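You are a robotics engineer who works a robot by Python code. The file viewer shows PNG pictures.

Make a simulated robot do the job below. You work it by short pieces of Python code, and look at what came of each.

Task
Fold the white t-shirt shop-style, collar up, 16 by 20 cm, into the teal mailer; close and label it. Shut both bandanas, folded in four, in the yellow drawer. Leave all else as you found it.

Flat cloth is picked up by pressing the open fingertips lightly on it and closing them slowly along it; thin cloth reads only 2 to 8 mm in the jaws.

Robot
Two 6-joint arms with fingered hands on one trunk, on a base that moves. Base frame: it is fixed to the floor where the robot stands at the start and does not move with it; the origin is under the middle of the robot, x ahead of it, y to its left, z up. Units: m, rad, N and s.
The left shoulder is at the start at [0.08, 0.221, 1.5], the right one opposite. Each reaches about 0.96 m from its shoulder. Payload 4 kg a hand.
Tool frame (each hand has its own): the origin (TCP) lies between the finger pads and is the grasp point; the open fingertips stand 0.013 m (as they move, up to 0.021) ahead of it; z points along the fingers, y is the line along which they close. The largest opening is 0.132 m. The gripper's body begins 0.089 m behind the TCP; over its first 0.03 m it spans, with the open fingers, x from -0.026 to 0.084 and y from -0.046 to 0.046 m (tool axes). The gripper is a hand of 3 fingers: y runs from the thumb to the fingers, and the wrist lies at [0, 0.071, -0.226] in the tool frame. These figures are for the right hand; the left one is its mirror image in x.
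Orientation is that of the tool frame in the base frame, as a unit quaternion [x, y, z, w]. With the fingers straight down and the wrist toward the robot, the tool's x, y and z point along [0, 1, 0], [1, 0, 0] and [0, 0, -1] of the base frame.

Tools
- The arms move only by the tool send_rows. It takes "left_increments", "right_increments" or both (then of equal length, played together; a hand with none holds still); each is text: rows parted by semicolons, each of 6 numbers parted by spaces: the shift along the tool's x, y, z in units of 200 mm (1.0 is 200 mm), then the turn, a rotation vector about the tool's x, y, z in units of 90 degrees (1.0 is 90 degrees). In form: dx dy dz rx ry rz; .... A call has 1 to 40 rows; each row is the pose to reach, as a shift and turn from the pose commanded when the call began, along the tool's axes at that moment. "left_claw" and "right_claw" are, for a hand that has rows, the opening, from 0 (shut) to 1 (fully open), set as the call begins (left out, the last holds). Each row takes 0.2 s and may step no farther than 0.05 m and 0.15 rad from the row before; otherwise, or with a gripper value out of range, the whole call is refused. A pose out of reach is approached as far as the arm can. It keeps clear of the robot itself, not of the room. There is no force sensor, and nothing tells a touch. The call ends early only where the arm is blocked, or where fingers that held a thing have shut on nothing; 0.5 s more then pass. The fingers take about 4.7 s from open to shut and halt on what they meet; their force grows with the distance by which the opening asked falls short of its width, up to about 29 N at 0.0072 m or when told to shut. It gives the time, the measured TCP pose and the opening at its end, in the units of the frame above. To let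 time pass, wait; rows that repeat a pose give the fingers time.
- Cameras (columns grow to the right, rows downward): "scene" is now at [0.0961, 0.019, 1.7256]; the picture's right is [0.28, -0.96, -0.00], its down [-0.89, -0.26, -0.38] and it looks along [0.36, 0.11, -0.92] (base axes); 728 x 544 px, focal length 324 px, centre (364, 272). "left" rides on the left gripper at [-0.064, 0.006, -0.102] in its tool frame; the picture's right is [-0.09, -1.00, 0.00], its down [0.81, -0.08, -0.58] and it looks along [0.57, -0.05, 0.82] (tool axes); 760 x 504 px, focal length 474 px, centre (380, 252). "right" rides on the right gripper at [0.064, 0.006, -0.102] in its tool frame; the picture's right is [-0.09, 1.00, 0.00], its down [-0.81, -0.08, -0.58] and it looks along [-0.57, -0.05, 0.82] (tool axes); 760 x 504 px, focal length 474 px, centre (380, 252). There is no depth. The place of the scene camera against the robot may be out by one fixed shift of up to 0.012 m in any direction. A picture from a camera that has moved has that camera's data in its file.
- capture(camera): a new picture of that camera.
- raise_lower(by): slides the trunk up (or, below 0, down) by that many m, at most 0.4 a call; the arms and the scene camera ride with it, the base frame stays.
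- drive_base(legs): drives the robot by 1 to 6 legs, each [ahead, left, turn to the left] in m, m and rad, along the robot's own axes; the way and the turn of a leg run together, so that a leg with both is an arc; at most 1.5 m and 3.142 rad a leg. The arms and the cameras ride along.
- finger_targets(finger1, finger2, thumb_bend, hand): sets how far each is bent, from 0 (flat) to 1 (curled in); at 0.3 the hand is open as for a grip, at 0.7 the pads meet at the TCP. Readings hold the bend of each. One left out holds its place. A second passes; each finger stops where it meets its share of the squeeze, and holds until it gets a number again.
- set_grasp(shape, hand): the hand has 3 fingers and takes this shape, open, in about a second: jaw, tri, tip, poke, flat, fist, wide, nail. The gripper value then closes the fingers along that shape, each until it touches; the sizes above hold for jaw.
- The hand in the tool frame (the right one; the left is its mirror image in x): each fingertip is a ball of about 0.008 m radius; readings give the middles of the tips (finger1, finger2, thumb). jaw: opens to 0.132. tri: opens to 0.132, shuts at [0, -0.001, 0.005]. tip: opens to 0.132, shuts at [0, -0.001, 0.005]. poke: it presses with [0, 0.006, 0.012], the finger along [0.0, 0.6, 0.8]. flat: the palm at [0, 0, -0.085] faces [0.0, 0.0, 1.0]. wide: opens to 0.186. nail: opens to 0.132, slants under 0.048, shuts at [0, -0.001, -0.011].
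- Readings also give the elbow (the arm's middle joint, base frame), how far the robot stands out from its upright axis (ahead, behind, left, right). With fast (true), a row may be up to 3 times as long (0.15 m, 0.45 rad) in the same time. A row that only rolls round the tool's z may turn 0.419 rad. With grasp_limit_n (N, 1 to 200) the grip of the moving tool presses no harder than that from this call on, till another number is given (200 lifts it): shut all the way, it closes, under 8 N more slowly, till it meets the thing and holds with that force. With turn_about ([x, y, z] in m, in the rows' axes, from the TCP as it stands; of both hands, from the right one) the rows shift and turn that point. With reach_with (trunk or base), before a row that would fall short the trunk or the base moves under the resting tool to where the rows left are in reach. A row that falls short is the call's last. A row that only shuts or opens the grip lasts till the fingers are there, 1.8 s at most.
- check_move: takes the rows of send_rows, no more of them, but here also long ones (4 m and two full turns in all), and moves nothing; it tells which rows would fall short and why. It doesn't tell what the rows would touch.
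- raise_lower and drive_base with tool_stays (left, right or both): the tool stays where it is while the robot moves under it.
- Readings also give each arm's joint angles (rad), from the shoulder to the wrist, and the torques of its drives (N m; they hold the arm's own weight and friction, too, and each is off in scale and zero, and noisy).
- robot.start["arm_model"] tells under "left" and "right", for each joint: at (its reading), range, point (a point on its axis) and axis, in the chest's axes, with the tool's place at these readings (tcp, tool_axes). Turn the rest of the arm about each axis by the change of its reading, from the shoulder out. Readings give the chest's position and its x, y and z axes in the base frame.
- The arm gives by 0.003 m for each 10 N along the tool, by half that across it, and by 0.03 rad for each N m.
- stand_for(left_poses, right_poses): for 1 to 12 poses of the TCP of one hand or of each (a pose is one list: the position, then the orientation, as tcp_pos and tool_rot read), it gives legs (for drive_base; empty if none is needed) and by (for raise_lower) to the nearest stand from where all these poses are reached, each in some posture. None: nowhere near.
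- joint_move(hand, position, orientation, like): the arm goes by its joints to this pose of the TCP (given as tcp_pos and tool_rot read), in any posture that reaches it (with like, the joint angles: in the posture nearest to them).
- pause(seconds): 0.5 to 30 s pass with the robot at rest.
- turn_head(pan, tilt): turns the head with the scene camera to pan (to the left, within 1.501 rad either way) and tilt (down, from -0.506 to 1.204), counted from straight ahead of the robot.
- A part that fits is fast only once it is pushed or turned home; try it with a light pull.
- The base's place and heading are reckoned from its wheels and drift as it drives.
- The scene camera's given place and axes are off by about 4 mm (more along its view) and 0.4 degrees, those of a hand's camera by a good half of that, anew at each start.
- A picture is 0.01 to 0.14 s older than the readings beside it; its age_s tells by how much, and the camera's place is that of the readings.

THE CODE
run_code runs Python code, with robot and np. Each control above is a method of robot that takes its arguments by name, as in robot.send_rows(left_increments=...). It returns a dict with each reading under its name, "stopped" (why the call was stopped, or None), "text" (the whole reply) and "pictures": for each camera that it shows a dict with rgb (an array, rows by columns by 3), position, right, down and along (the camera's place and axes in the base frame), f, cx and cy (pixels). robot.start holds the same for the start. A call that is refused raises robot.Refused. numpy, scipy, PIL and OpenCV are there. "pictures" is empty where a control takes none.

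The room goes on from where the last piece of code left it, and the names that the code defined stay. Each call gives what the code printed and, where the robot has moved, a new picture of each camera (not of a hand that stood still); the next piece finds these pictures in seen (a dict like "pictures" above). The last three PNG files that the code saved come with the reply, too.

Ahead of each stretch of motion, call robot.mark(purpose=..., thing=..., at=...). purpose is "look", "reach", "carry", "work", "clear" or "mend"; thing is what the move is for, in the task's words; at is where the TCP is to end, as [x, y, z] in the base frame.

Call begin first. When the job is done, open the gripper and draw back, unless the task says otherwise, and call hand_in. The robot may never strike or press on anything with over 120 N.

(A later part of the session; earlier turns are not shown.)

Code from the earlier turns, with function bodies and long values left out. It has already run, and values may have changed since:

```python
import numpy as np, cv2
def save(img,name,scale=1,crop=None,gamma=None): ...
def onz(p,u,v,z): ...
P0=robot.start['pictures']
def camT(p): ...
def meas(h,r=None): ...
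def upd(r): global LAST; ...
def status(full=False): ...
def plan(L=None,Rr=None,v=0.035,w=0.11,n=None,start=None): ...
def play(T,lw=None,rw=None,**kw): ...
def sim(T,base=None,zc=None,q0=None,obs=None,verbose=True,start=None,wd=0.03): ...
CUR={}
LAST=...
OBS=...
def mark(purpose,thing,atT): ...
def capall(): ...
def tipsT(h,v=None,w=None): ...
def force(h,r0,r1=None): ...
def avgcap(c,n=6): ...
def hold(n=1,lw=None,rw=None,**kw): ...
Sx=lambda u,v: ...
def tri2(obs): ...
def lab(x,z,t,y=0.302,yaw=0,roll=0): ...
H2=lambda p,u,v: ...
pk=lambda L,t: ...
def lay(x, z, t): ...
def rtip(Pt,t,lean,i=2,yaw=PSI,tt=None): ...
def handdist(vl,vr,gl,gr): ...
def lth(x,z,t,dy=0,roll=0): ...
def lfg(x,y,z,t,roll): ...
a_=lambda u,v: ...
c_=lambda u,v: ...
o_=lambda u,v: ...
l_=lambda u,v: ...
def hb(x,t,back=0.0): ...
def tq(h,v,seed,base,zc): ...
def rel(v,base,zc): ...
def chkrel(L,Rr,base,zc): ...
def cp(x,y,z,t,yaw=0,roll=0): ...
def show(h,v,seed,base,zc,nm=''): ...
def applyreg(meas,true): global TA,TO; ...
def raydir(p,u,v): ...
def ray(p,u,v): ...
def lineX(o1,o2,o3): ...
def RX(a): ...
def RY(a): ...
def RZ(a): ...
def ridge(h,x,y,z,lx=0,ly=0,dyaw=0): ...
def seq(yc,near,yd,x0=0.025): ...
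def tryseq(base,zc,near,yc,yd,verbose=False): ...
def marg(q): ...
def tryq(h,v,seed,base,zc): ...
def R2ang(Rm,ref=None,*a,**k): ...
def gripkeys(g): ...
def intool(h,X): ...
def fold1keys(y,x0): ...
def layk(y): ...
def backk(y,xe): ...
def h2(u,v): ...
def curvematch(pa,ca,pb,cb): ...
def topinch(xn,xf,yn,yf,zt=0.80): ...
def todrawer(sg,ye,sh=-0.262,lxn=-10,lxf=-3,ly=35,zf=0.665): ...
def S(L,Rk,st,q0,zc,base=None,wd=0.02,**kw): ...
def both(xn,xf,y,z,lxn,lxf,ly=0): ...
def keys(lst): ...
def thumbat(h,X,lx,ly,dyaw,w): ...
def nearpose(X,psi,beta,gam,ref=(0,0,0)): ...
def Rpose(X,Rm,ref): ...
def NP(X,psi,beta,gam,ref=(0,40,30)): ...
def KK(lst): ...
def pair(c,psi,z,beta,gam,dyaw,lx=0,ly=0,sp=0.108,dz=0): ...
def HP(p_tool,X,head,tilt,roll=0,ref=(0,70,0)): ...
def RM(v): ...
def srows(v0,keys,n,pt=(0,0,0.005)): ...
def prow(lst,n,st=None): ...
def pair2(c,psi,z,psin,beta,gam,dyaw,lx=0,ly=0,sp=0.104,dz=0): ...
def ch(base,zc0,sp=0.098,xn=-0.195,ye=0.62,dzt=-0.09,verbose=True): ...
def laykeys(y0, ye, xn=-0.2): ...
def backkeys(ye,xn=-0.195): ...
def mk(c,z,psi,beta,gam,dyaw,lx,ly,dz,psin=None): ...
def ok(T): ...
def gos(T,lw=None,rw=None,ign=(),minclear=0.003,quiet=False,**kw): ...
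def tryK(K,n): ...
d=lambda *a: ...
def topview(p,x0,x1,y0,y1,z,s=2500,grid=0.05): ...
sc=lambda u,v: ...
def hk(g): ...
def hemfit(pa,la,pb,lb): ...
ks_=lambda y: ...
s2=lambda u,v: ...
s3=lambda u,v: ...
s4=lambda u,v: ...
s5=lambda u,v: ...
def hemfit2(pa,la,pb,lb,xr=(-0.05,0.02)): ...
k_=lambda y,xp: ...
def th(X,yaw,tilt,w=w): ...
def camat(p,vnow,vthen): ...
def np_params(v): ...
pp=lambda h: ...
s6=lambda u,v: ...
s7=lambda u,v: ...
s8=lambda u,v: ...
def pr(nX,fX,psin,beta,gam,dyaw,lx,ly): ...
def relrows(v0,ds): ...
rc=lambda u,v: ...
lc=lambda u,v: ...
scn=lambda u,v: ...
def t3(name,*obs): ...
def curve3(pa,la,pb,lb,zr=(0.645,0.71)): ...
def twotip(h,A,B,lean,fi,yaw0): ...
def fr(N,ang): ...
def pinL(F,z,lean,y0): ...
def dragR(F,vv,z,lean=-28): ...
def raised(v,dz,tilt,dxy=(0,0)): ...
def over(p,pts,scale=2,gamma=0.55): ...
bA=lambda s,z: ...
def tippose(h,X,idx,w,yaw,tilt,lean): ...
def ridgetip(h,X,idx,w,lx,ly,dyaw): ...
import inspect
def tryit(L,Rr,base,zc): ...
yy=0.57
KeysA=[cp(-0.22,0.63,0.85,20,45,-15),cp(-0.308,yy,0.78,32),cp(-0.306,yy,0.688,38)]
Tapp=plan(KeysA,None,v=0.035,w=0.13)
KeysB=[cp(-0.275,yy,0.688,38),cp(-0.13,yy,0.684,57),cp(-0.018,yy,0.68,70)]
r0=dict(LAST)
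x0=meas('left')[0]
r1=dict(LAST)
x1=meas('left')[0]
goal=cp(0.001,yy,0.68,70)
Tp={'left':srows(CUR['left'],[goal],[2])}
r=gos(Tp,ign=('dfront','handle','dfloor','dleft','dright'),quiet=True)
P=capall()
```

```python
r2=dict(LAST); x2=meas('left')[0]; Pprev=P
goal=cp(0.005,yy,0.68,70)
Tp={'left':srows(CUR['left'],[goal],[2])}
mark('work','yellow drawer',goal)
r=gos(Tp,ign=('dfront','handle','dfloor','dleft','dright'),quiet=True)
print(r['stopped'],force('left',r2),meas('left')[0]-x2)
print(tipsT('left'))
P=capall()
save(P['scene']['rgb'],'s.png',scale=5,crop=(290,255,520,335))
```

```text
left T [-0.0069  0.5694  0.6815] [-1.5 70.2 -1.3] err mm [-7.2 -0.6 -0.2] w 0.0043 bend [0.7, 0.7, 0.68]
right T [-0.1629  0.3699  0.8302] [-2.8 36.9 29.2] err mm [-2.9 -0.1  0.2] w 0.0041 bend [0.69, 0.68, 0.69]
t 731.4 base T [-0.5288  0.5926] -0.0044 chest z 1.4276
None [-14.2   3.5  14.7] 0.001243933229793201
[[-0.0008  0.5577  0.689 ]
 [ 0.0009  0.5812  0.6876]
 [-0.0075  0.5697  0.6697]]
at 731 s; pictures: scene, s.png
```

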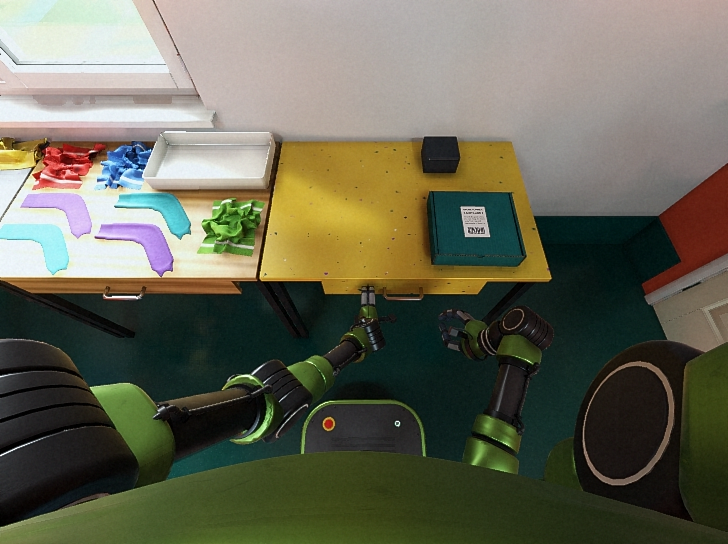

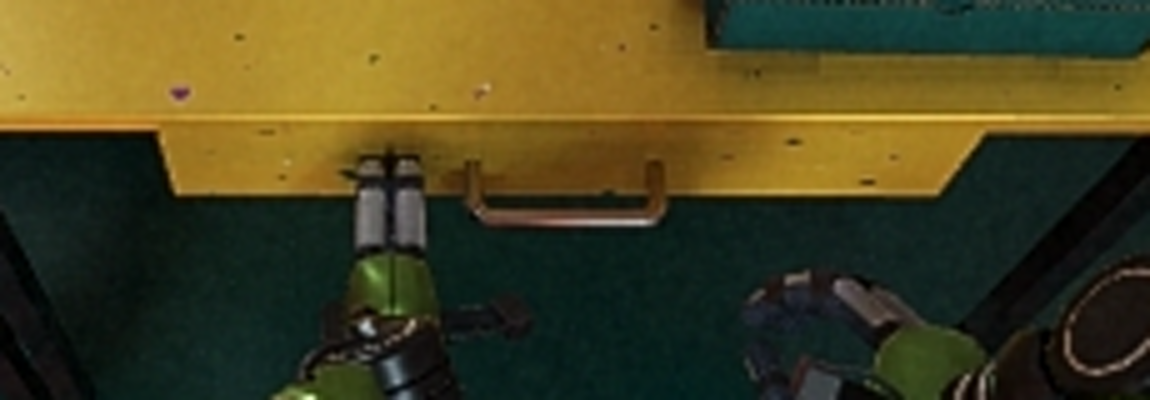

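```python
for k in ('dleft','dright','dfloor'): OBS.pop(k,None)
OBS['dfront']=((0.006,0.19,0.63),(0.03,0.72,0.735)); OBS['handle']=((-0.036,0.385,0.675),(0.006,0.52,0.692))
k1=cp(-0.04,yy,0.682,70); k2=cp(-0.17,0.68,0.80,50)
T1={'left':srows(CUR['left'],[k1],[2])}
mark('clear','yellow drawer',k2)
r=gos(T1,ign=('dfront','handle'),quiet=True)
T2=plan([cp(-0.10,0.60,0.71,63),k2],None,v=0.03)
T2['right']=np.tile(CUR['right'],(len(T2['left']),1))
q,res,m=sim(T2,wd=0.13,verbose=True)
r=gos(T2,lw=0.132,rw=0.132,quiet=True) if False else None
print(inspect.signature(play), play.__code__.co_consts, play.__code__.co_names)
```

```text
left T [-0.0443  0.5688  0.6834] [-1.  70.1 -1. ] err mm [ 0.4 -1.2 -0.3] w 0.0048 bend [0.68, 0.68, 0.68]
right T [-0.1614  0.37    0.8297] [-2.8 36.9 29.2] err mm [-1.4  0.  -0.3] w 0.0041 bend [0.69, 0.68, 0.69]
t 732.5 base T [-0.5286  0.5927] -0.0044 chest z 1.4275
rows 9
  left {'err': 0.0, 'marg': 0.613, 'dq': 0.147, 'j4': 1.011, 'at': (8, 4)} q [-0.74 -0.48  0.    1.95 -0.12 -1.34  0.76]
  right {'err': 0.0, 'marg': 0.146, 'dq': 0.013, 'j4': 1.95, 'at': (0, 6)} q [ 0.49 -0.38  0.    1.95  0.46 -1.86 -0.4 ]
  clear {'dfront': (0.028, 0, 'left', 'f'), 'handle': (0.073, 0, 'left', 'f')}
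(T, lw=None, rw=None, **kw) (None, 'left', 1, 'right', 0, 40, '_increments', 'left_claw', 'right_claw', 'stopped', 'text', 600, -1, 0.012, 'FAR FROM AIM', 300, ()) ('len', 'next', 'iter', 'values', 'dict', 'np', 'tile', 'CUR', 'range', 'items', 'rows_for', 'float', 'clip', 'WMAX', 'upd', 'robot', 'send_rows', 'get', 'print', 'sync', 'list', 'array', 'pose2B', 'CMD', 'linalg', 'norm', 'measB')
at 732 s; pictures: scene, left
```

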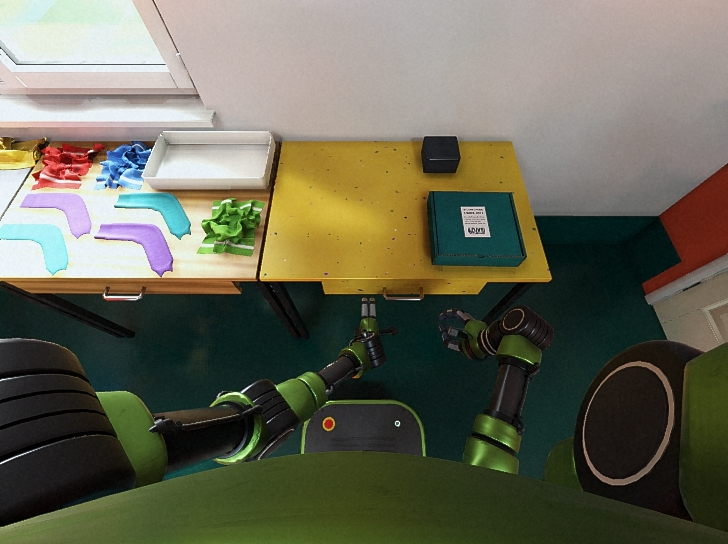

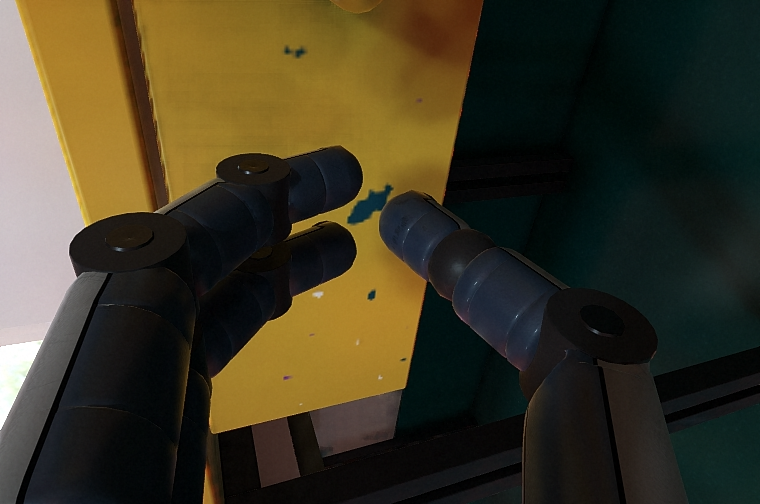

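```python
mark('clear','yellow drawer',k2)
r=gos(T2,lw=0.132,rw=0.132,quiet=True)
print(r['stopped'])
if min(LAST['left_gripper_width'],LAST['right_gripper_width'])<0.11:
    upd(robot.pause(seconds=2.5)); status()
P=capall()
try:
    a=avgcap('scene',6); img=a['rgb'] if isinstance(a,dict) else a
except Exception as e:
    print(e); img=P['scene']['rgb']
save(img,'s.png',scale=2)
save(img,'z.png',scale=6,crop=(390,120,570,310))
save(robot.start['pictures']['scene']['rgb'],'start.png',scale=2)
```

```text
left T [-0.1744  0.6795  0.8023] [-0.7 50.3 -0.7] err mm [-0.6 -0.5 -0.9] w 0.1315 bend [0.3, 0.3, 0.25]
right T [-0.1616  0.3705  0.8299] [-2.8 36.9 29.2] err mm [-1.6  0.5 -0.1] w 0.132 bend [0.29, 0.3, 0.29]
t 734.9 base T [-0.5287  0.5927] -0.0044 chest z 1.4275
None
at 735 s; pictures: scene, right, left, s.png, z.png, start.png
```

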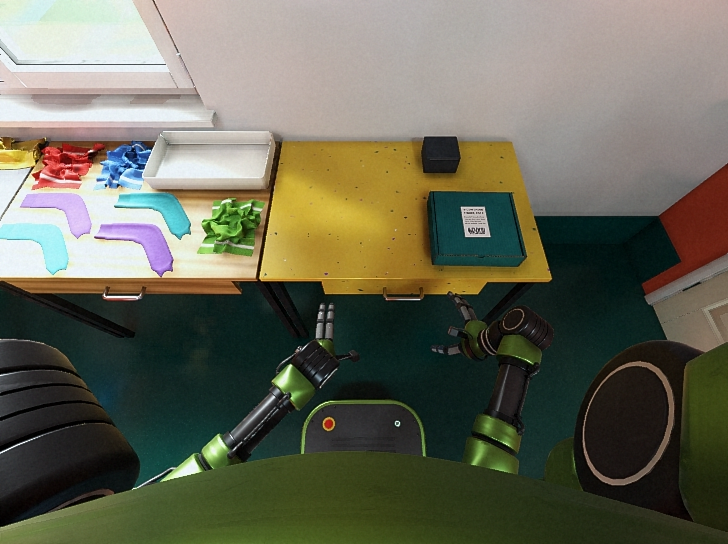

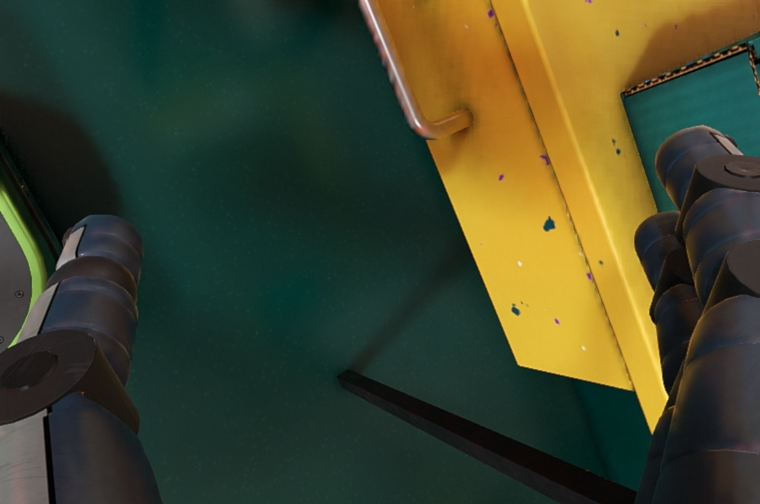

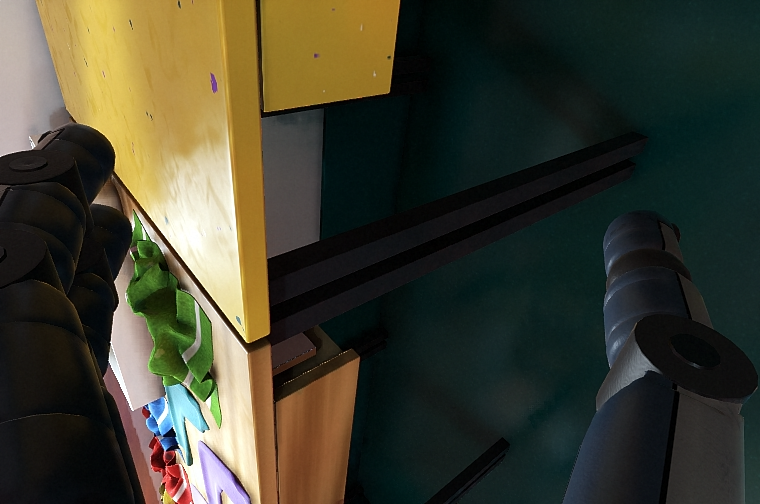

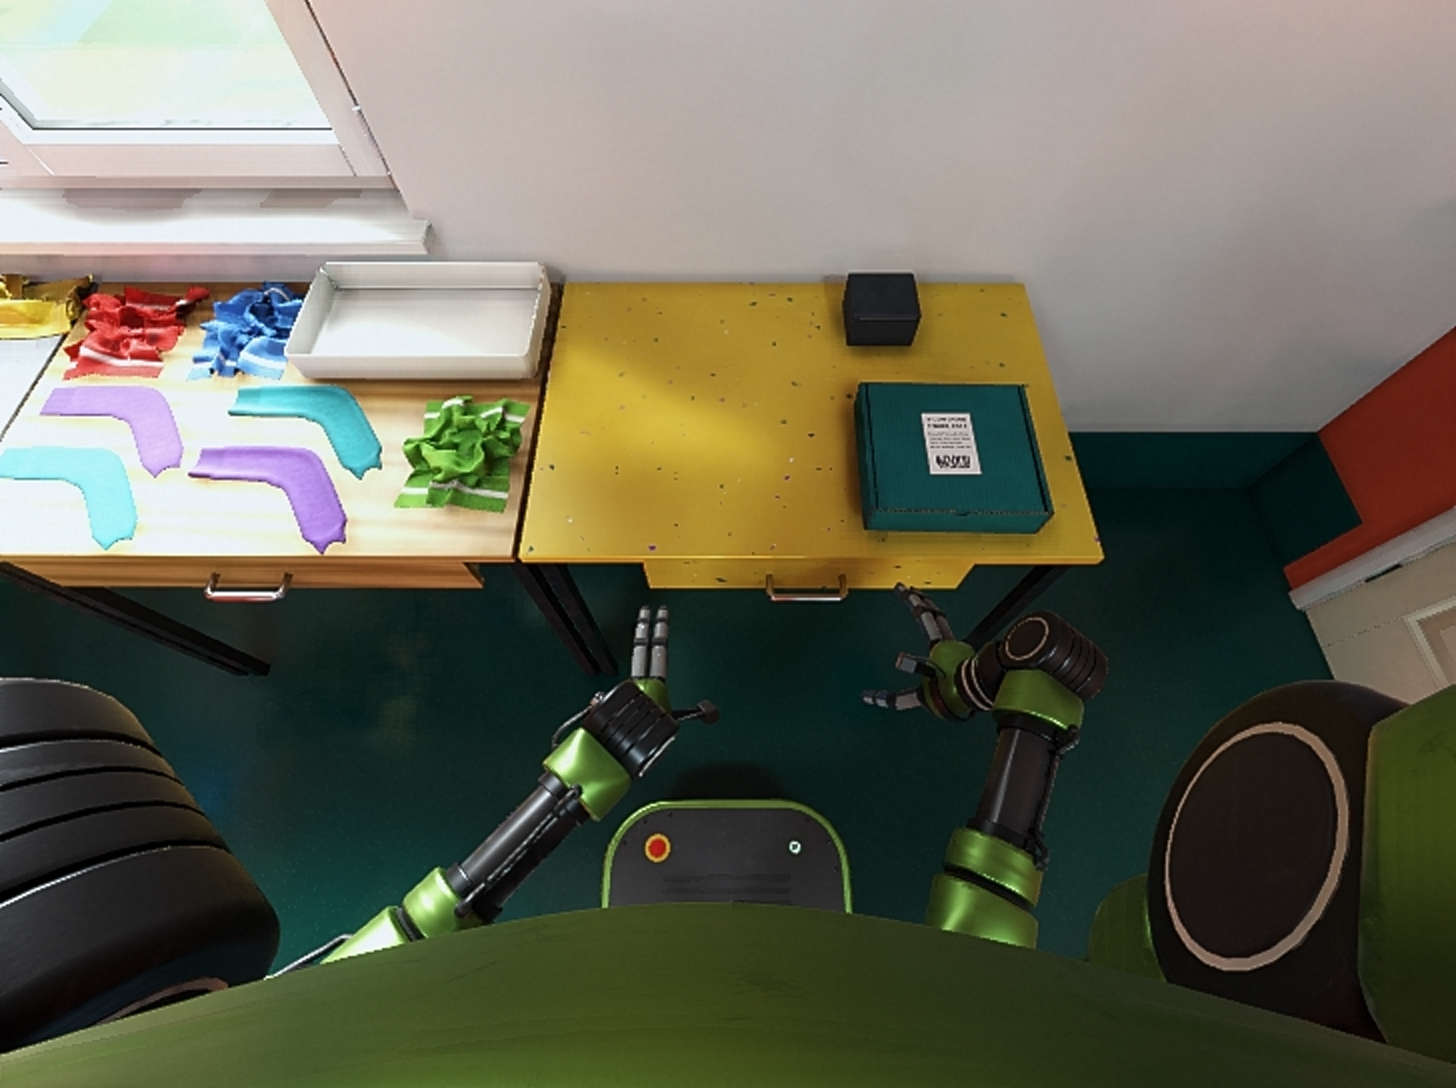

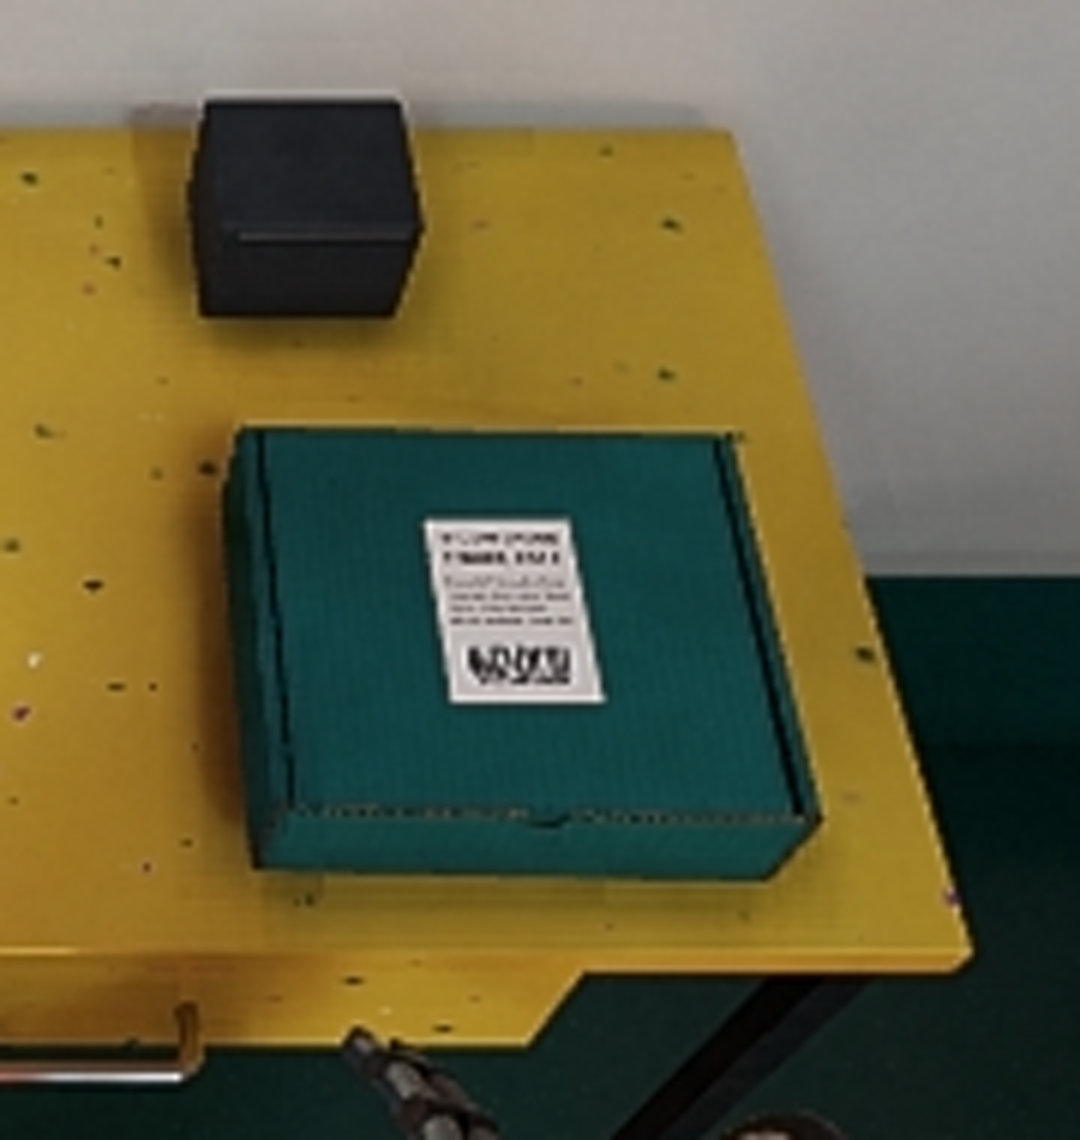

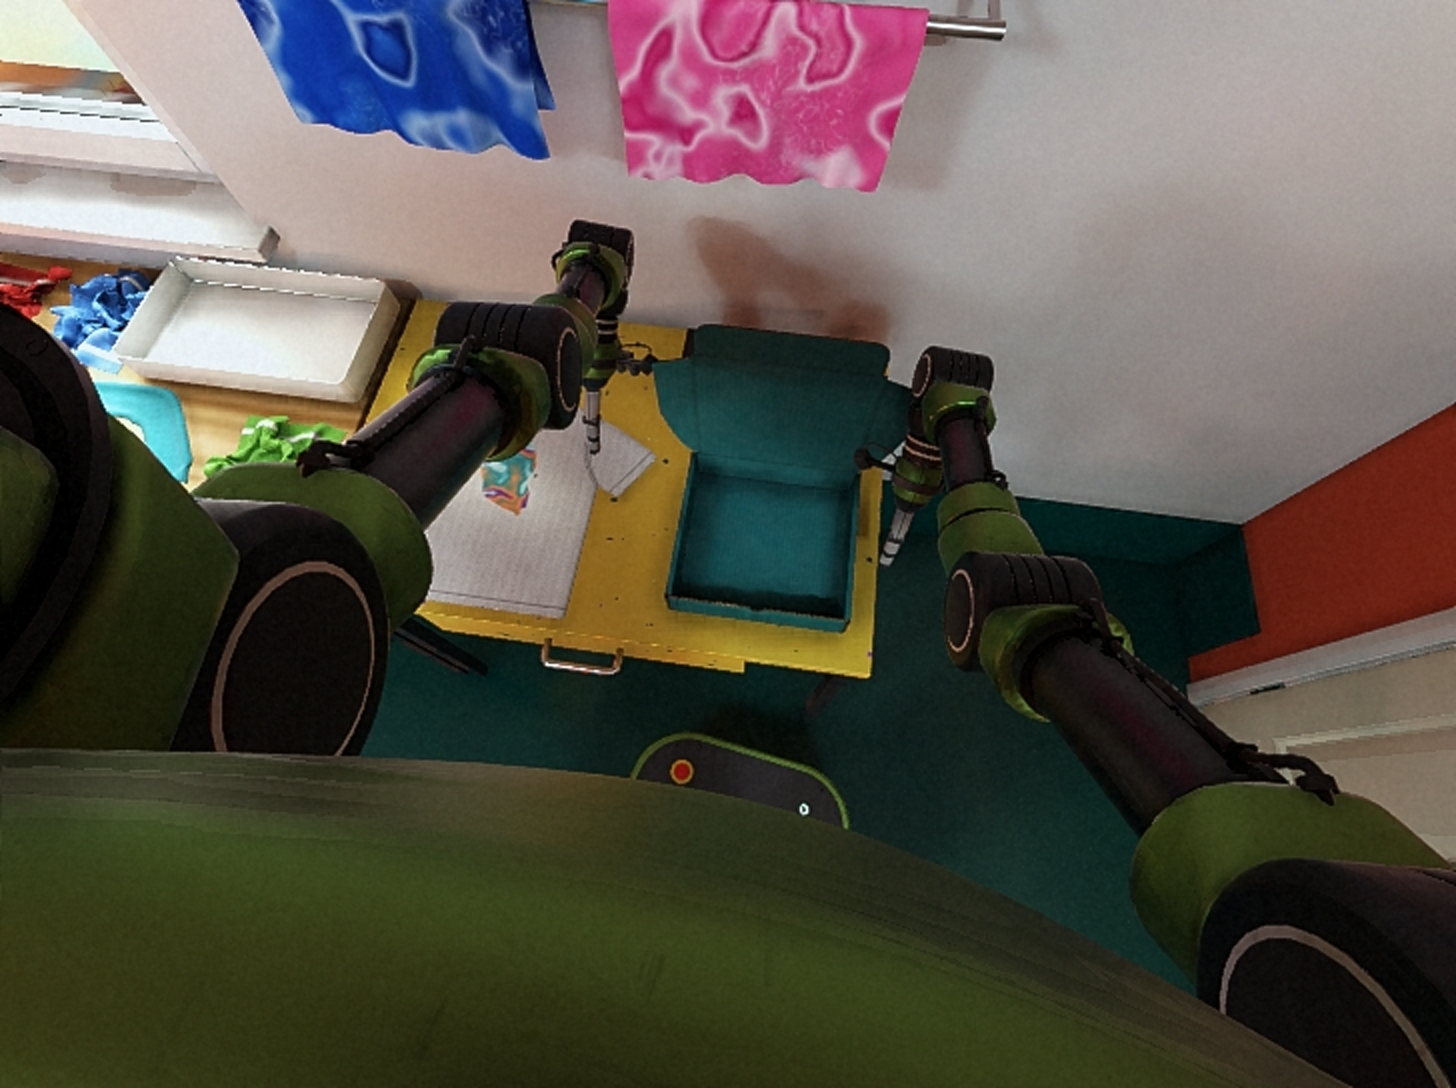

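```python
ps=robot.start['pictures']['scene']; pn=P['scene']
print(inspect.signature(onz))
def on(p,u,v,z):
    try: return np.round(onz(p,u,v,z),3)
    except TypeError: return np.round(onz(p,(u,v),z),3)
print('start front bottom corners',on(ps,668/2,609/2,0.76),on(ps,845/2,631/2,0.76))
print('now front bottom corners',on(pn,390+257/6,120+868/6,0.76),on(pn,390+770/6,120+879/6,0.76))
import glob,os
fs=sorted(glob.glob('*.png'),key=os.path.getmtime); print(fs[:80])
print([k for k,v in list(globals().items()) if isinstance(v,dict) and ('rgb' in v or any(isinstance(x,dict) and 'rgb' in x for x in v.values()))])
```

```text
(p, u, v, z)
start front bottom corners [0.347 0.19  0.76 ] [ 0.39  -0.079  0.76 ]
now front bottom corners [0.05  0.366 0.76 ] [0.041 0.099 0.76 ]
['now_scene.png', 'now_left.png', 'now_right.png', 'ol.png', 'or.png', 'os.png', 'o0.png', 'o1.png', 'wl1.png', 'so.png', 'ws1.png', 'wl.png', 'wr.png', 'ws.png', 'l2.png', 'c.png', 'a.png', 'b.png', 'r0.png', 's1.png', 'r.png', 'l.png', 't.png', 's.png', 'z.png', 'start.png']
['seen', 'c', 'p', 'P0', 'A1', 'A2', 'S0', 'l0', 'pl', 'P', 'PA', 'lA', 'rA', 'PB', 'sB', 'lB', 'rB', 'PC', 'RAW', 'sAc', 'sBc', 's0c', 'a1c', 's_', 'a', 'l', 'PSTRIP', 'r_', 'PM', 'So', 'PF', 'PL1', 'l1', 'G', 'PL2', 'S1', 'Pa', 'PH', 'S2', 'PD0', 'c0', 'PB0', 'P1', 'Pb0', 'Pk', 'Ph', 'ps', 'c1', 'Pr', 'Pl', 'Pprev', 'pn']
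at 735 s; pictures: none, as the robot has not moved
```

```python
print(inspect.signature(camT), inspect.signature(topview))
psT=camT(ps)
print(psT['position'], P0.keys() if isinstance(P0,dict) else None)
A=topview(psT,-0.05,0.40,-0.05,0.50,0.76,2000); B=topview(pn,-0.05,0.40,-0.05,0.50,0.76,2000)
print(type(A))
def arr(x): return np.array(x)
save(arr(A),'a.png',gamma=0.7); save(arr(B),'b.png',gamma=0.7)
print('start',on(psT,668/2,609/2,0.76),on(psT,845/2,631/2,0.76),'table corner',on(psT,871/2,672/2,0.76))
print('now',on(pn,390+257/6,120+868/6,0.76),on(pn,390+770/6,120+879/6,0.76),'table corner',on(pn,390+972/6,120+953/6,0.76))
```

```text
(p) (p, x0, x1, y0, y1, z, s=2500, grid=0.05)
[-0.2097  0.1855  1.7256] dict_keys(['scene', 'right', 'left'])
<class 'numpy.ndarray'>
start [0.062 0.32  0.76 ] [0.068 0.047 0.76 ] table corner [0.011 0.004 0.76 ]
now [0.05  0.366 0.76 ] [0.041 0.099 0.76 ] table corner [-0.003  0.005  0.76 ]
at 735 s; pictures: a.png, b.png
```

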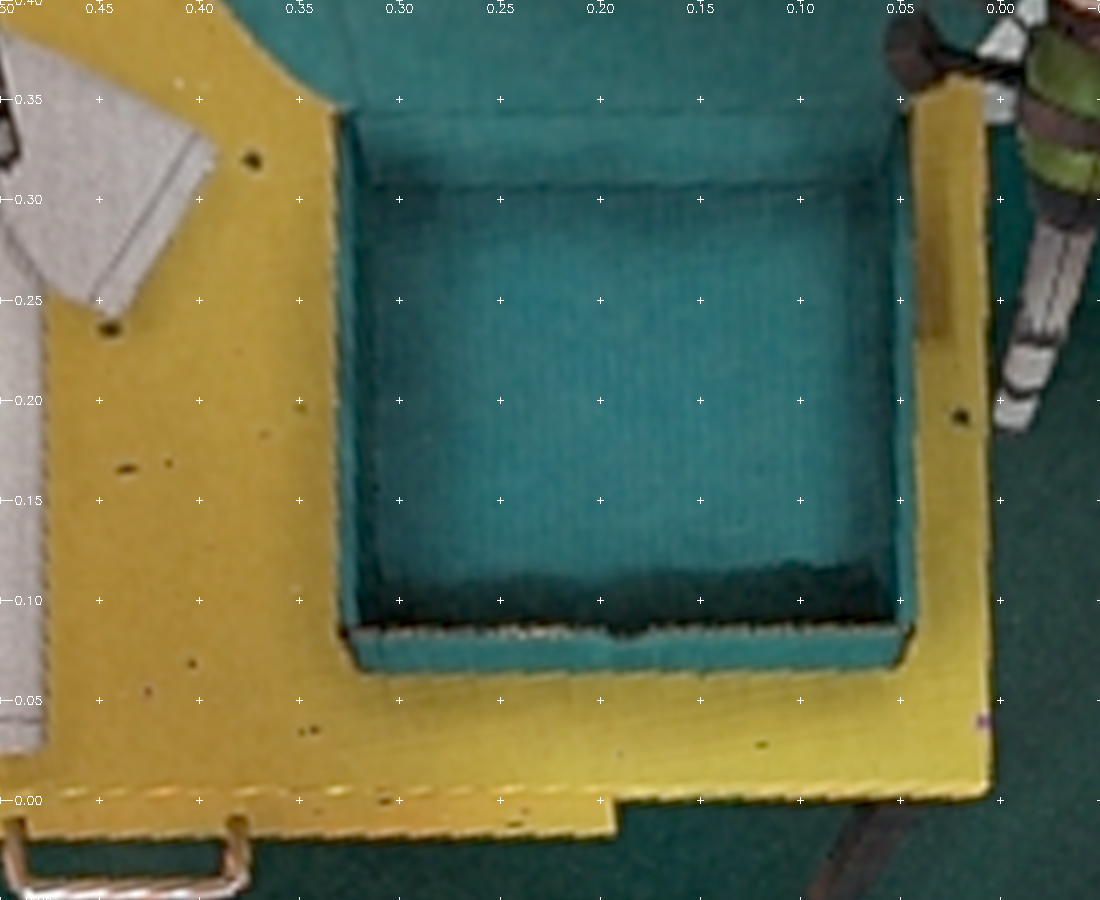

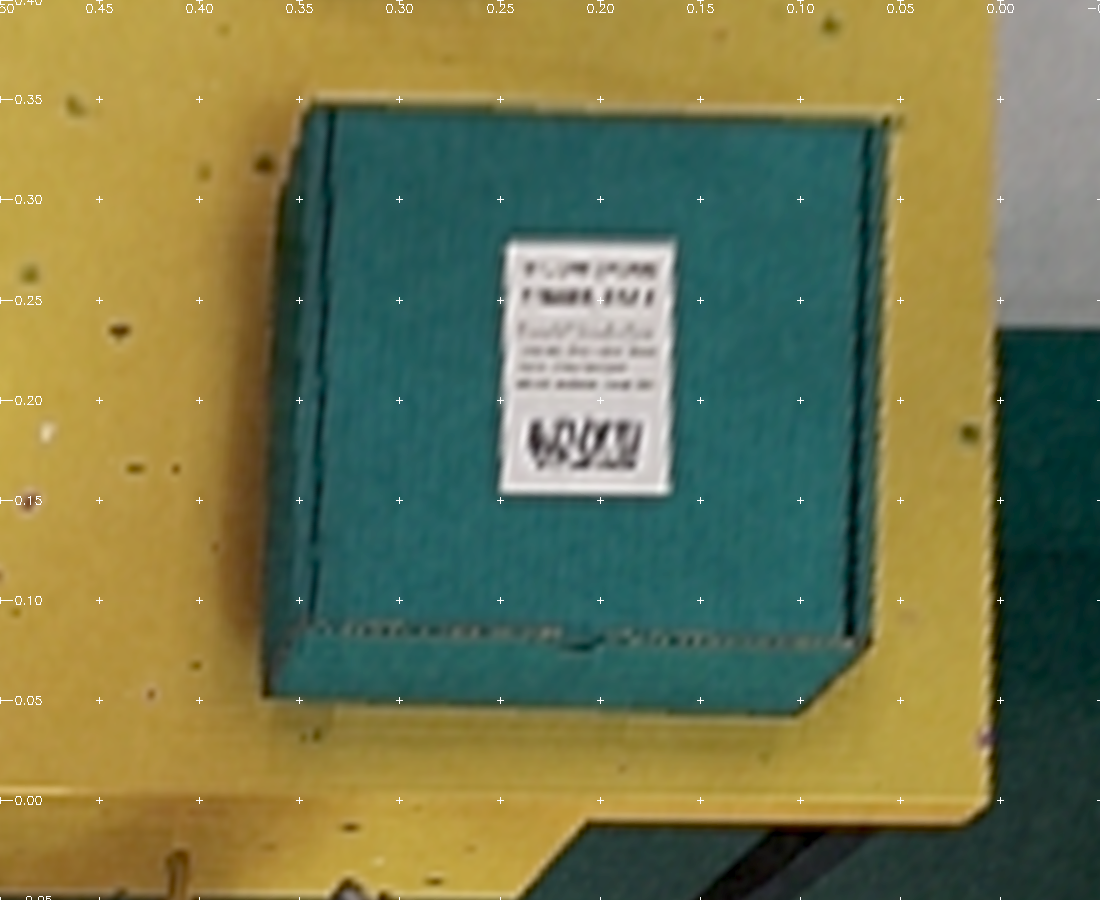

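```python
KR=[cp(0.02,0.425,0.85,40,0,10),cp(0.15,0.425,0.815,42,0,-5),cp(0.168,0.40,0.788,42,0,-8)]
Tr1=plan(None,KR,v=0.03,w=0.1)
print(len(Tr1['right']),ok(Tr1))
q,res,m=sim(Tr1,wd=0.004,verbose=True)
q,res,m=sim({'right':Tr1['right'][:7]},wd=0.13,verbose=True)
endp=cp(0.168,0.345,0.788,42,0,-8)
Tfull={'right':np.vstack([Tr1['right'],srows(KR[-1],[endp],[6])])}
print(ok(Tfull))
print(tipsT('right',KR[-1],0.004))
print(np.round(Tr1['right'],3))
```

```text
14 True
rows 14
  right {'err': 0.0, 'marg': 0.171, 'dq': 0.14, 'j4': 0.992, 'at': (0, 6)} q [-0.12  0.41  0.    0.99 -0.15 -1.39  0.14]
  clear {'table': (0.074, 13, 'right', 'palm'), 'box': (0.021, 13, 'right', 'f')}
rows 7
  right {'err': 0.0, 'marg': 0.171, 'dq': 0.098, 'j4': 1.771, 'at': (0, 6)} q [-0.04 -0.03  0.    1.77  0.19 -1.73  0.07]
  clear {'box': (0.064, 4, 'right', 'f'), 'dfront': (0.075, 6, 'right', 'th')}
True
[[0.1754 0.4128 0.793 ]
 [0.1754 0.389  0.7963]
 [0.1592 0.3991 0.7814]]
[[-0.147  0.375  0.832 -2.719 37.231 27.565]
 [-0.127  0.383  0.836 -2.26  37.572 25.474]
 [-0.102  0.393  0.84  -1.7   37.994 22.882]
 [-0.075  0.404  0.845 -1.118 38.468 19.942]
 [-0.046  0.413  0.849 -0.59  38.965 16.807]
 [-0.016  0.421  0.852 -0.193 39.458 13.633]
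 [ 0.012  0.424  0.854 -0.006 39.917 10.571]
 [ 0.04   0.425  0.852  0.    40.387  7.454]
 [ 0.072  0.425  0.847  0.    40.941  3.925]
 [ 0.103  0.425  0.838  0.    41.47   0.376]
 [ 0.13   0.425  0.828  0.    41.861 -2.781]
 [ 0.148  0.425  0.818  0.    42.    -5.135]
 [ 0.159  0.413  0.803  0.    42.    -6.935]
 [ 0.165  0.401  0.792  0.    42.    -8.   ]]
at 735 s; pictures: scene
```

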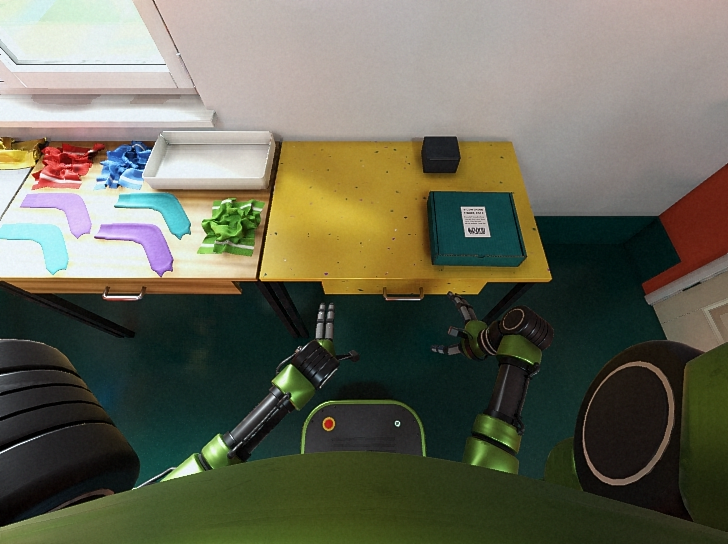

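```python
Tr1=plan(None,KR,v=0.021,w=0.1)
rows=Tr1['right']; n1=int(np.argmax(rows[:,0]>0.115))
print(len(rows),n1,rows[n1-1])
mark('mend','teal mailer',endp)
r=gos({'right':rows[:n1]},rw=0.004,quiet=True)
assert r['stopped'] is None
if LAST['right_gripper_width']>0.02: hold(1,rw=0.004)
assert LAST['right_gripper_width']<0.02
r=gos({'right':np.vstack([rows[n1:],srows(KR[-1],[endp],[7])])},ign=('box',),quiet=True)
print(r['stopped'])
P=capall()
save(topview(P['scene'],-0.05,0.40,-0.05,0.50,0.76,2000),'b.png',gamma=0.7)
```

```text
19 14 [ 0.1094  0.4252  0.8362  0.     41.5765 -0.3111]
left T [-0.1738  0.6795  0.802 ] [-0.7 50.4 -0.8] err mm [ 0.  -0.5 -1.2] w 0.1315 bend [0.3, 0.3, 0.25]
right T [0.1086 0.4252 0.836 ] [ 0.3 41.7  0. ] err mm [-0.8 -0.  -0.2] w 0.0475 bend [0.56, 0.55, 0.56]
t 738.2 base T [-0.5287  0.5927] -0.0044 chest z 1.4275
left T [-0.1737  0.6797  0.8023] [-0.7 50.4 -0.8] err mm [ 0.2 -0.3 -0.9] w 0.1315 bend [0.3, 0.3, 0.25]
right T [0.1084 0.4252 0.836 ] [ 0.3 41.7  0. ] err mm [-1.  -0.  -0.2] w 0.0046 bend [0.68, 0.68, 0.69]
t 739.5 base T [-0.5287  0.5927] -0.0044 chest z 1.4275
left T [-0.1736  0.6795  0.8023] [-0.5 50.4 -0.5] err mm [ 0.2 -0.5 -0.9] w 0.1315 bend [0.3, 0.3, 0.25]
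right T [0.1638 0.3455 0.7916] [ 0.2 41.8 -7.7] err mm [-0.9 -0.  -0.1] w 0.0029 bend [0.69, 0.69, 0.69]
t 742.4 base T [-0.5287  0.5927] -0.0044 chest z 1.4275
None
at 742 s; pictures: scene, right, b.png
```

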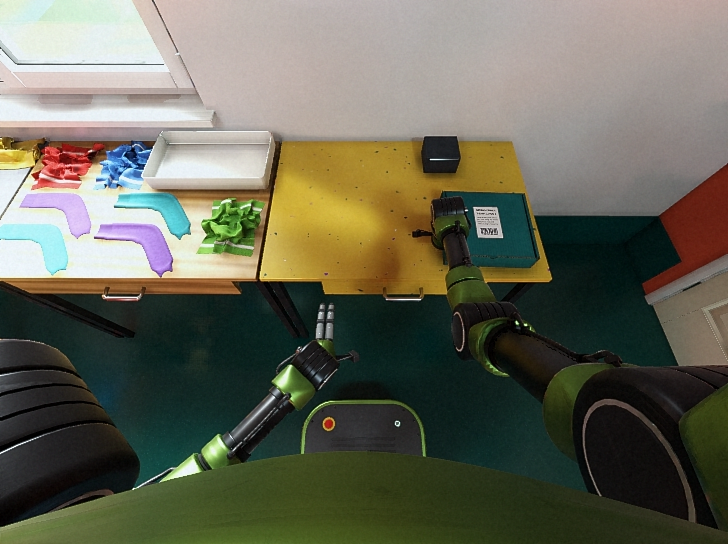

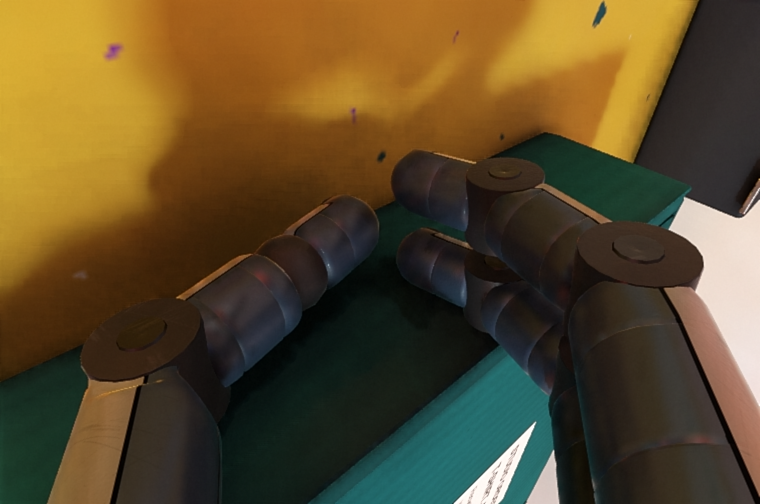

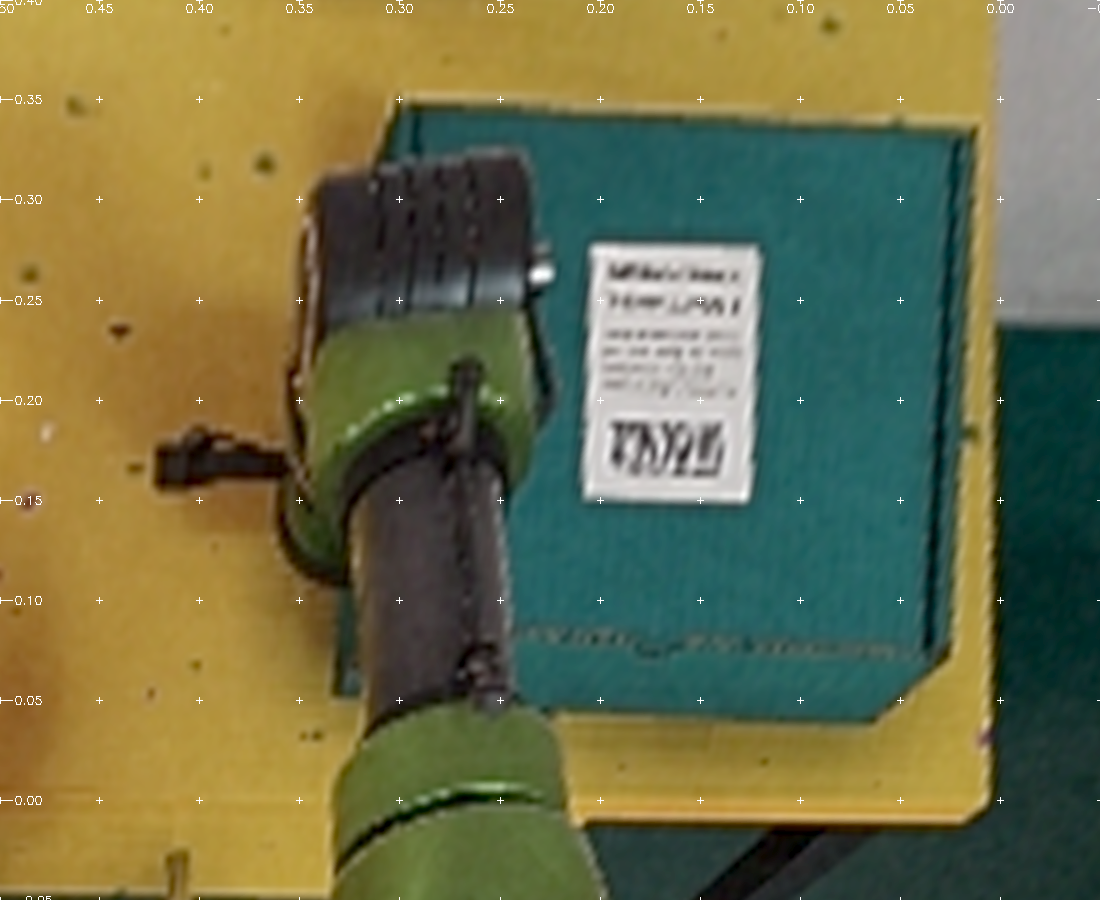

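```python
OBS['box']=((0.04,0.055,0.75),(0.296,0.330,0.828))
a1=cp(0.155,0.375,0.805,42,0,-7); a2=cp(0.11,0.39,0.86,41,0,-2); a3=cp(-0.12,0.37,0.89,37,0,15)
Tc=plan(None,[a1,a2,a3],v=0.03,w=0.1); rows=Tc['right']
n1=int(np.argmax(rows[:,2]>0.845))+1
print(len(rows),n1,ok(Tc))
mark('clear','teal mailer',a3)
r=gos({'right':rows[:n1]},ign=('box',),quiet=True)
assert r['stopped'] is None
r=gos({'right':rows[n1:]},rw=0.132,quiet=True)
print(r['stopped'])
P=capall()
a=avgcap('scene',6); img=a['rgb'] if isinstance(a,dict) else a
save(img,'s.png',scale=2)
save(topview(P['scene'],-0.05,0.40,-0.05,0.50,0.76,2000),'b.png',gamma=0.7)
```

```text
13 4 True
left T [-0.1733  0.6797  0.8021] [-0.7 50.4 -0.8] err mm [ 0.6 -0.3 -1.1] w 0.1315 bend [0.3, 0.3, 0.25]
right T [0.1137 0.3894 0.858 ] [ 0.1 41.1 -2.9] err mm [-1.  -0.2 -1. ] w 0.0029 bend [0.69, 0.69, 0.69]
t 744.0 base T [-0.5287  0.5927] -0.0044 chest z 1.4275
left T [-0.174   0.6796  0.8024] [-0.5 50.4 -0.5] err mm [-0.2 -0.4 -0.8] w 0.1315 bend [0.3, 0.3, 0.25]
right T [-0.1242  0.3688  0.8935] [-0.1 37.1 14.8] err mm [-1.2 -0.1 -0.4] w 0.1308 bend [0.3, 0.3, 0.31]
t 746.4 base T [-0.5287  0.5927] -0.0044 chest z 1.4275
None
at 746 s; pictures: scene, right, s.png, b.png
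```

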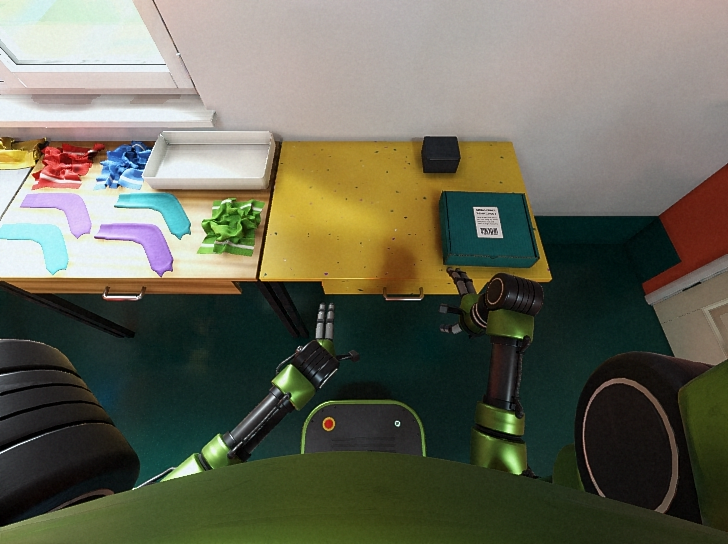

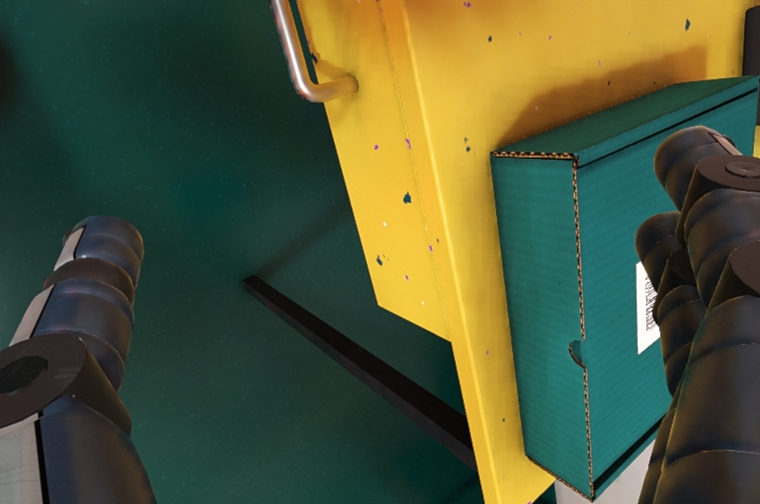

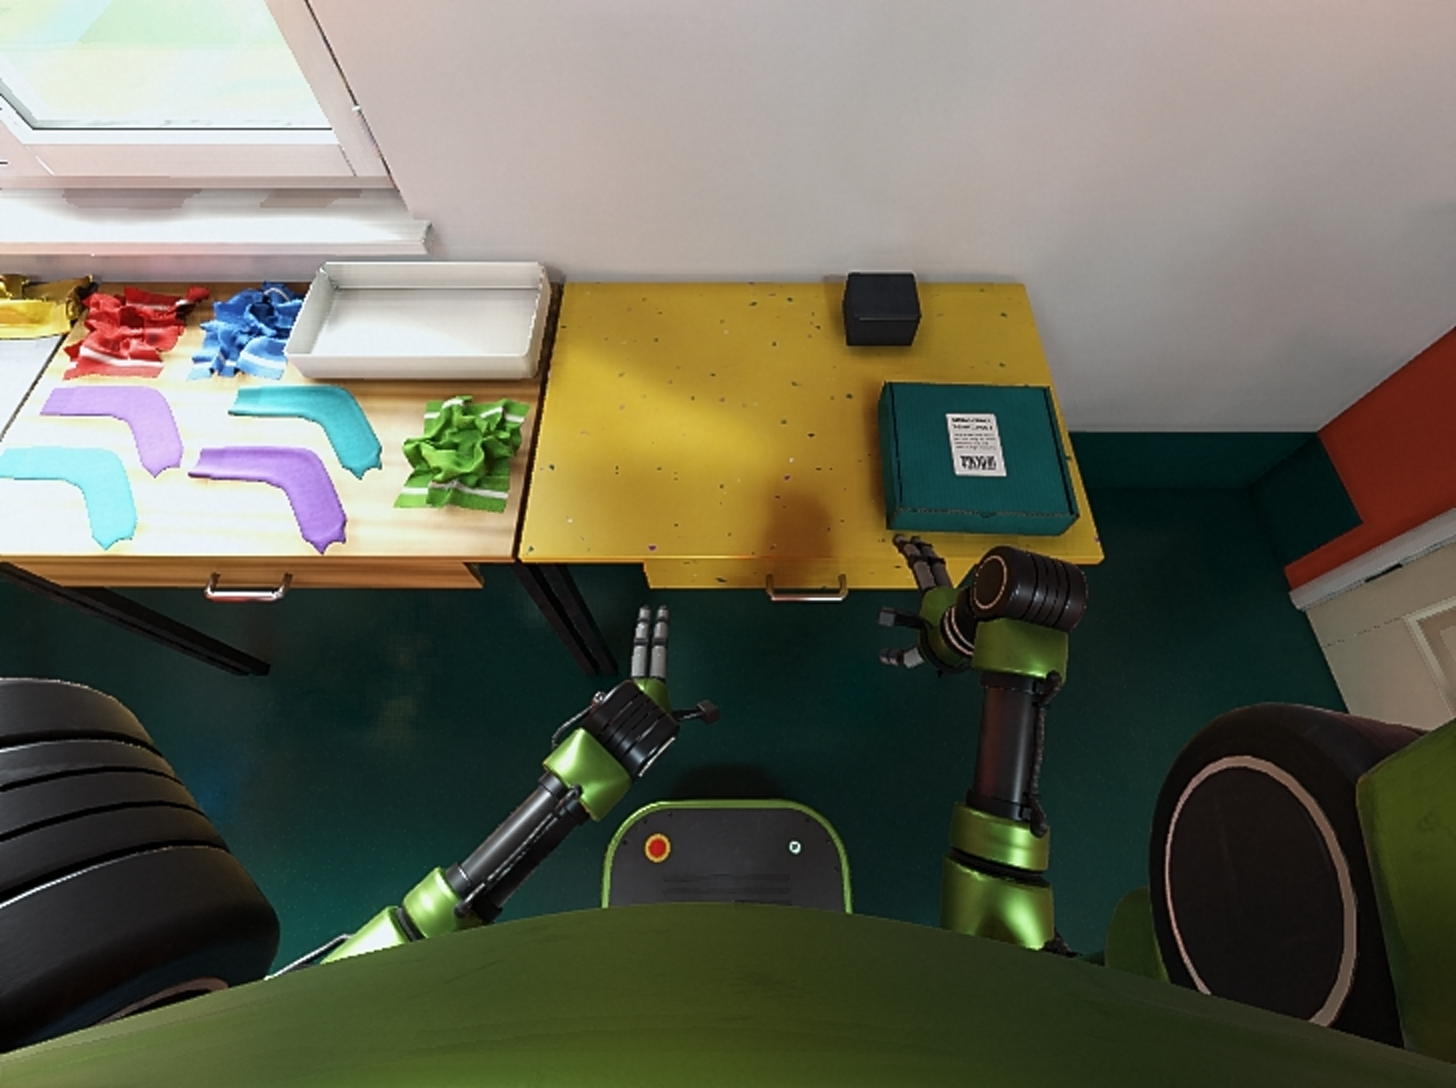

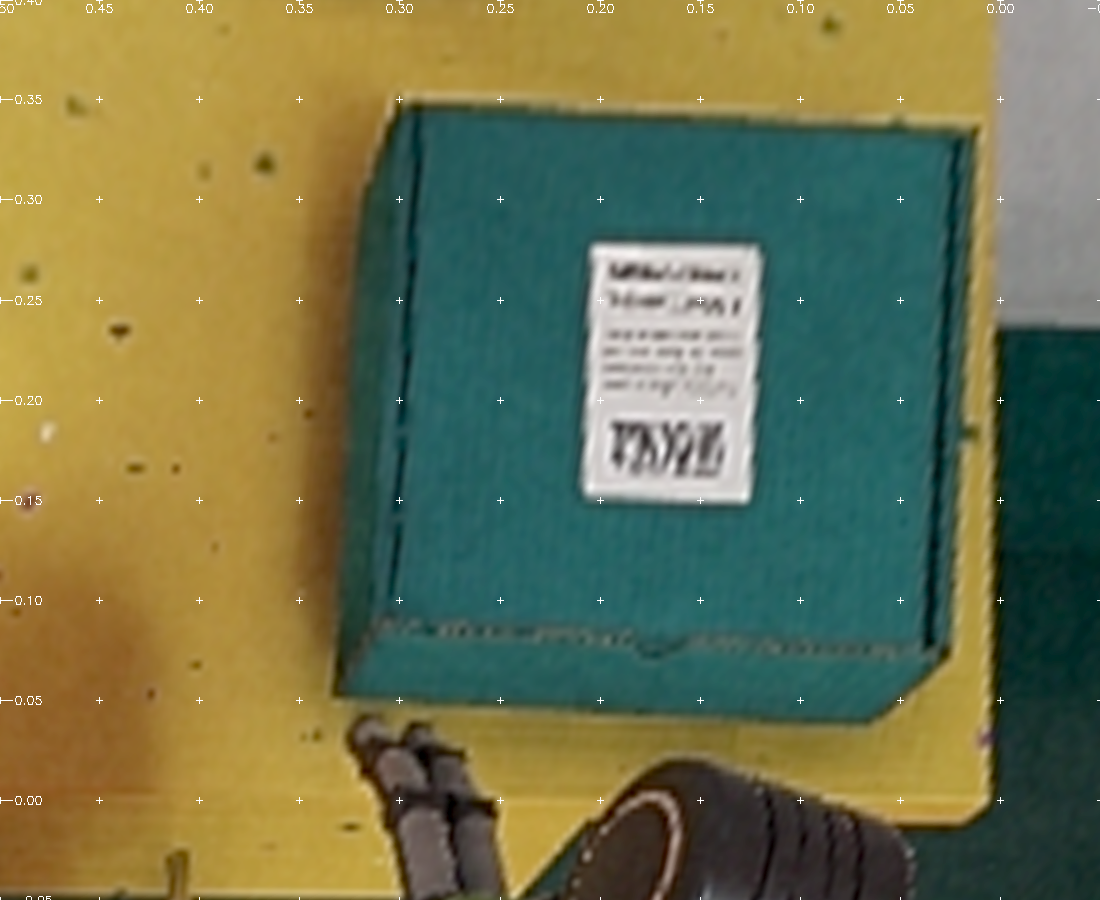

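Request:
hand_in()

```text
Handed in.
```

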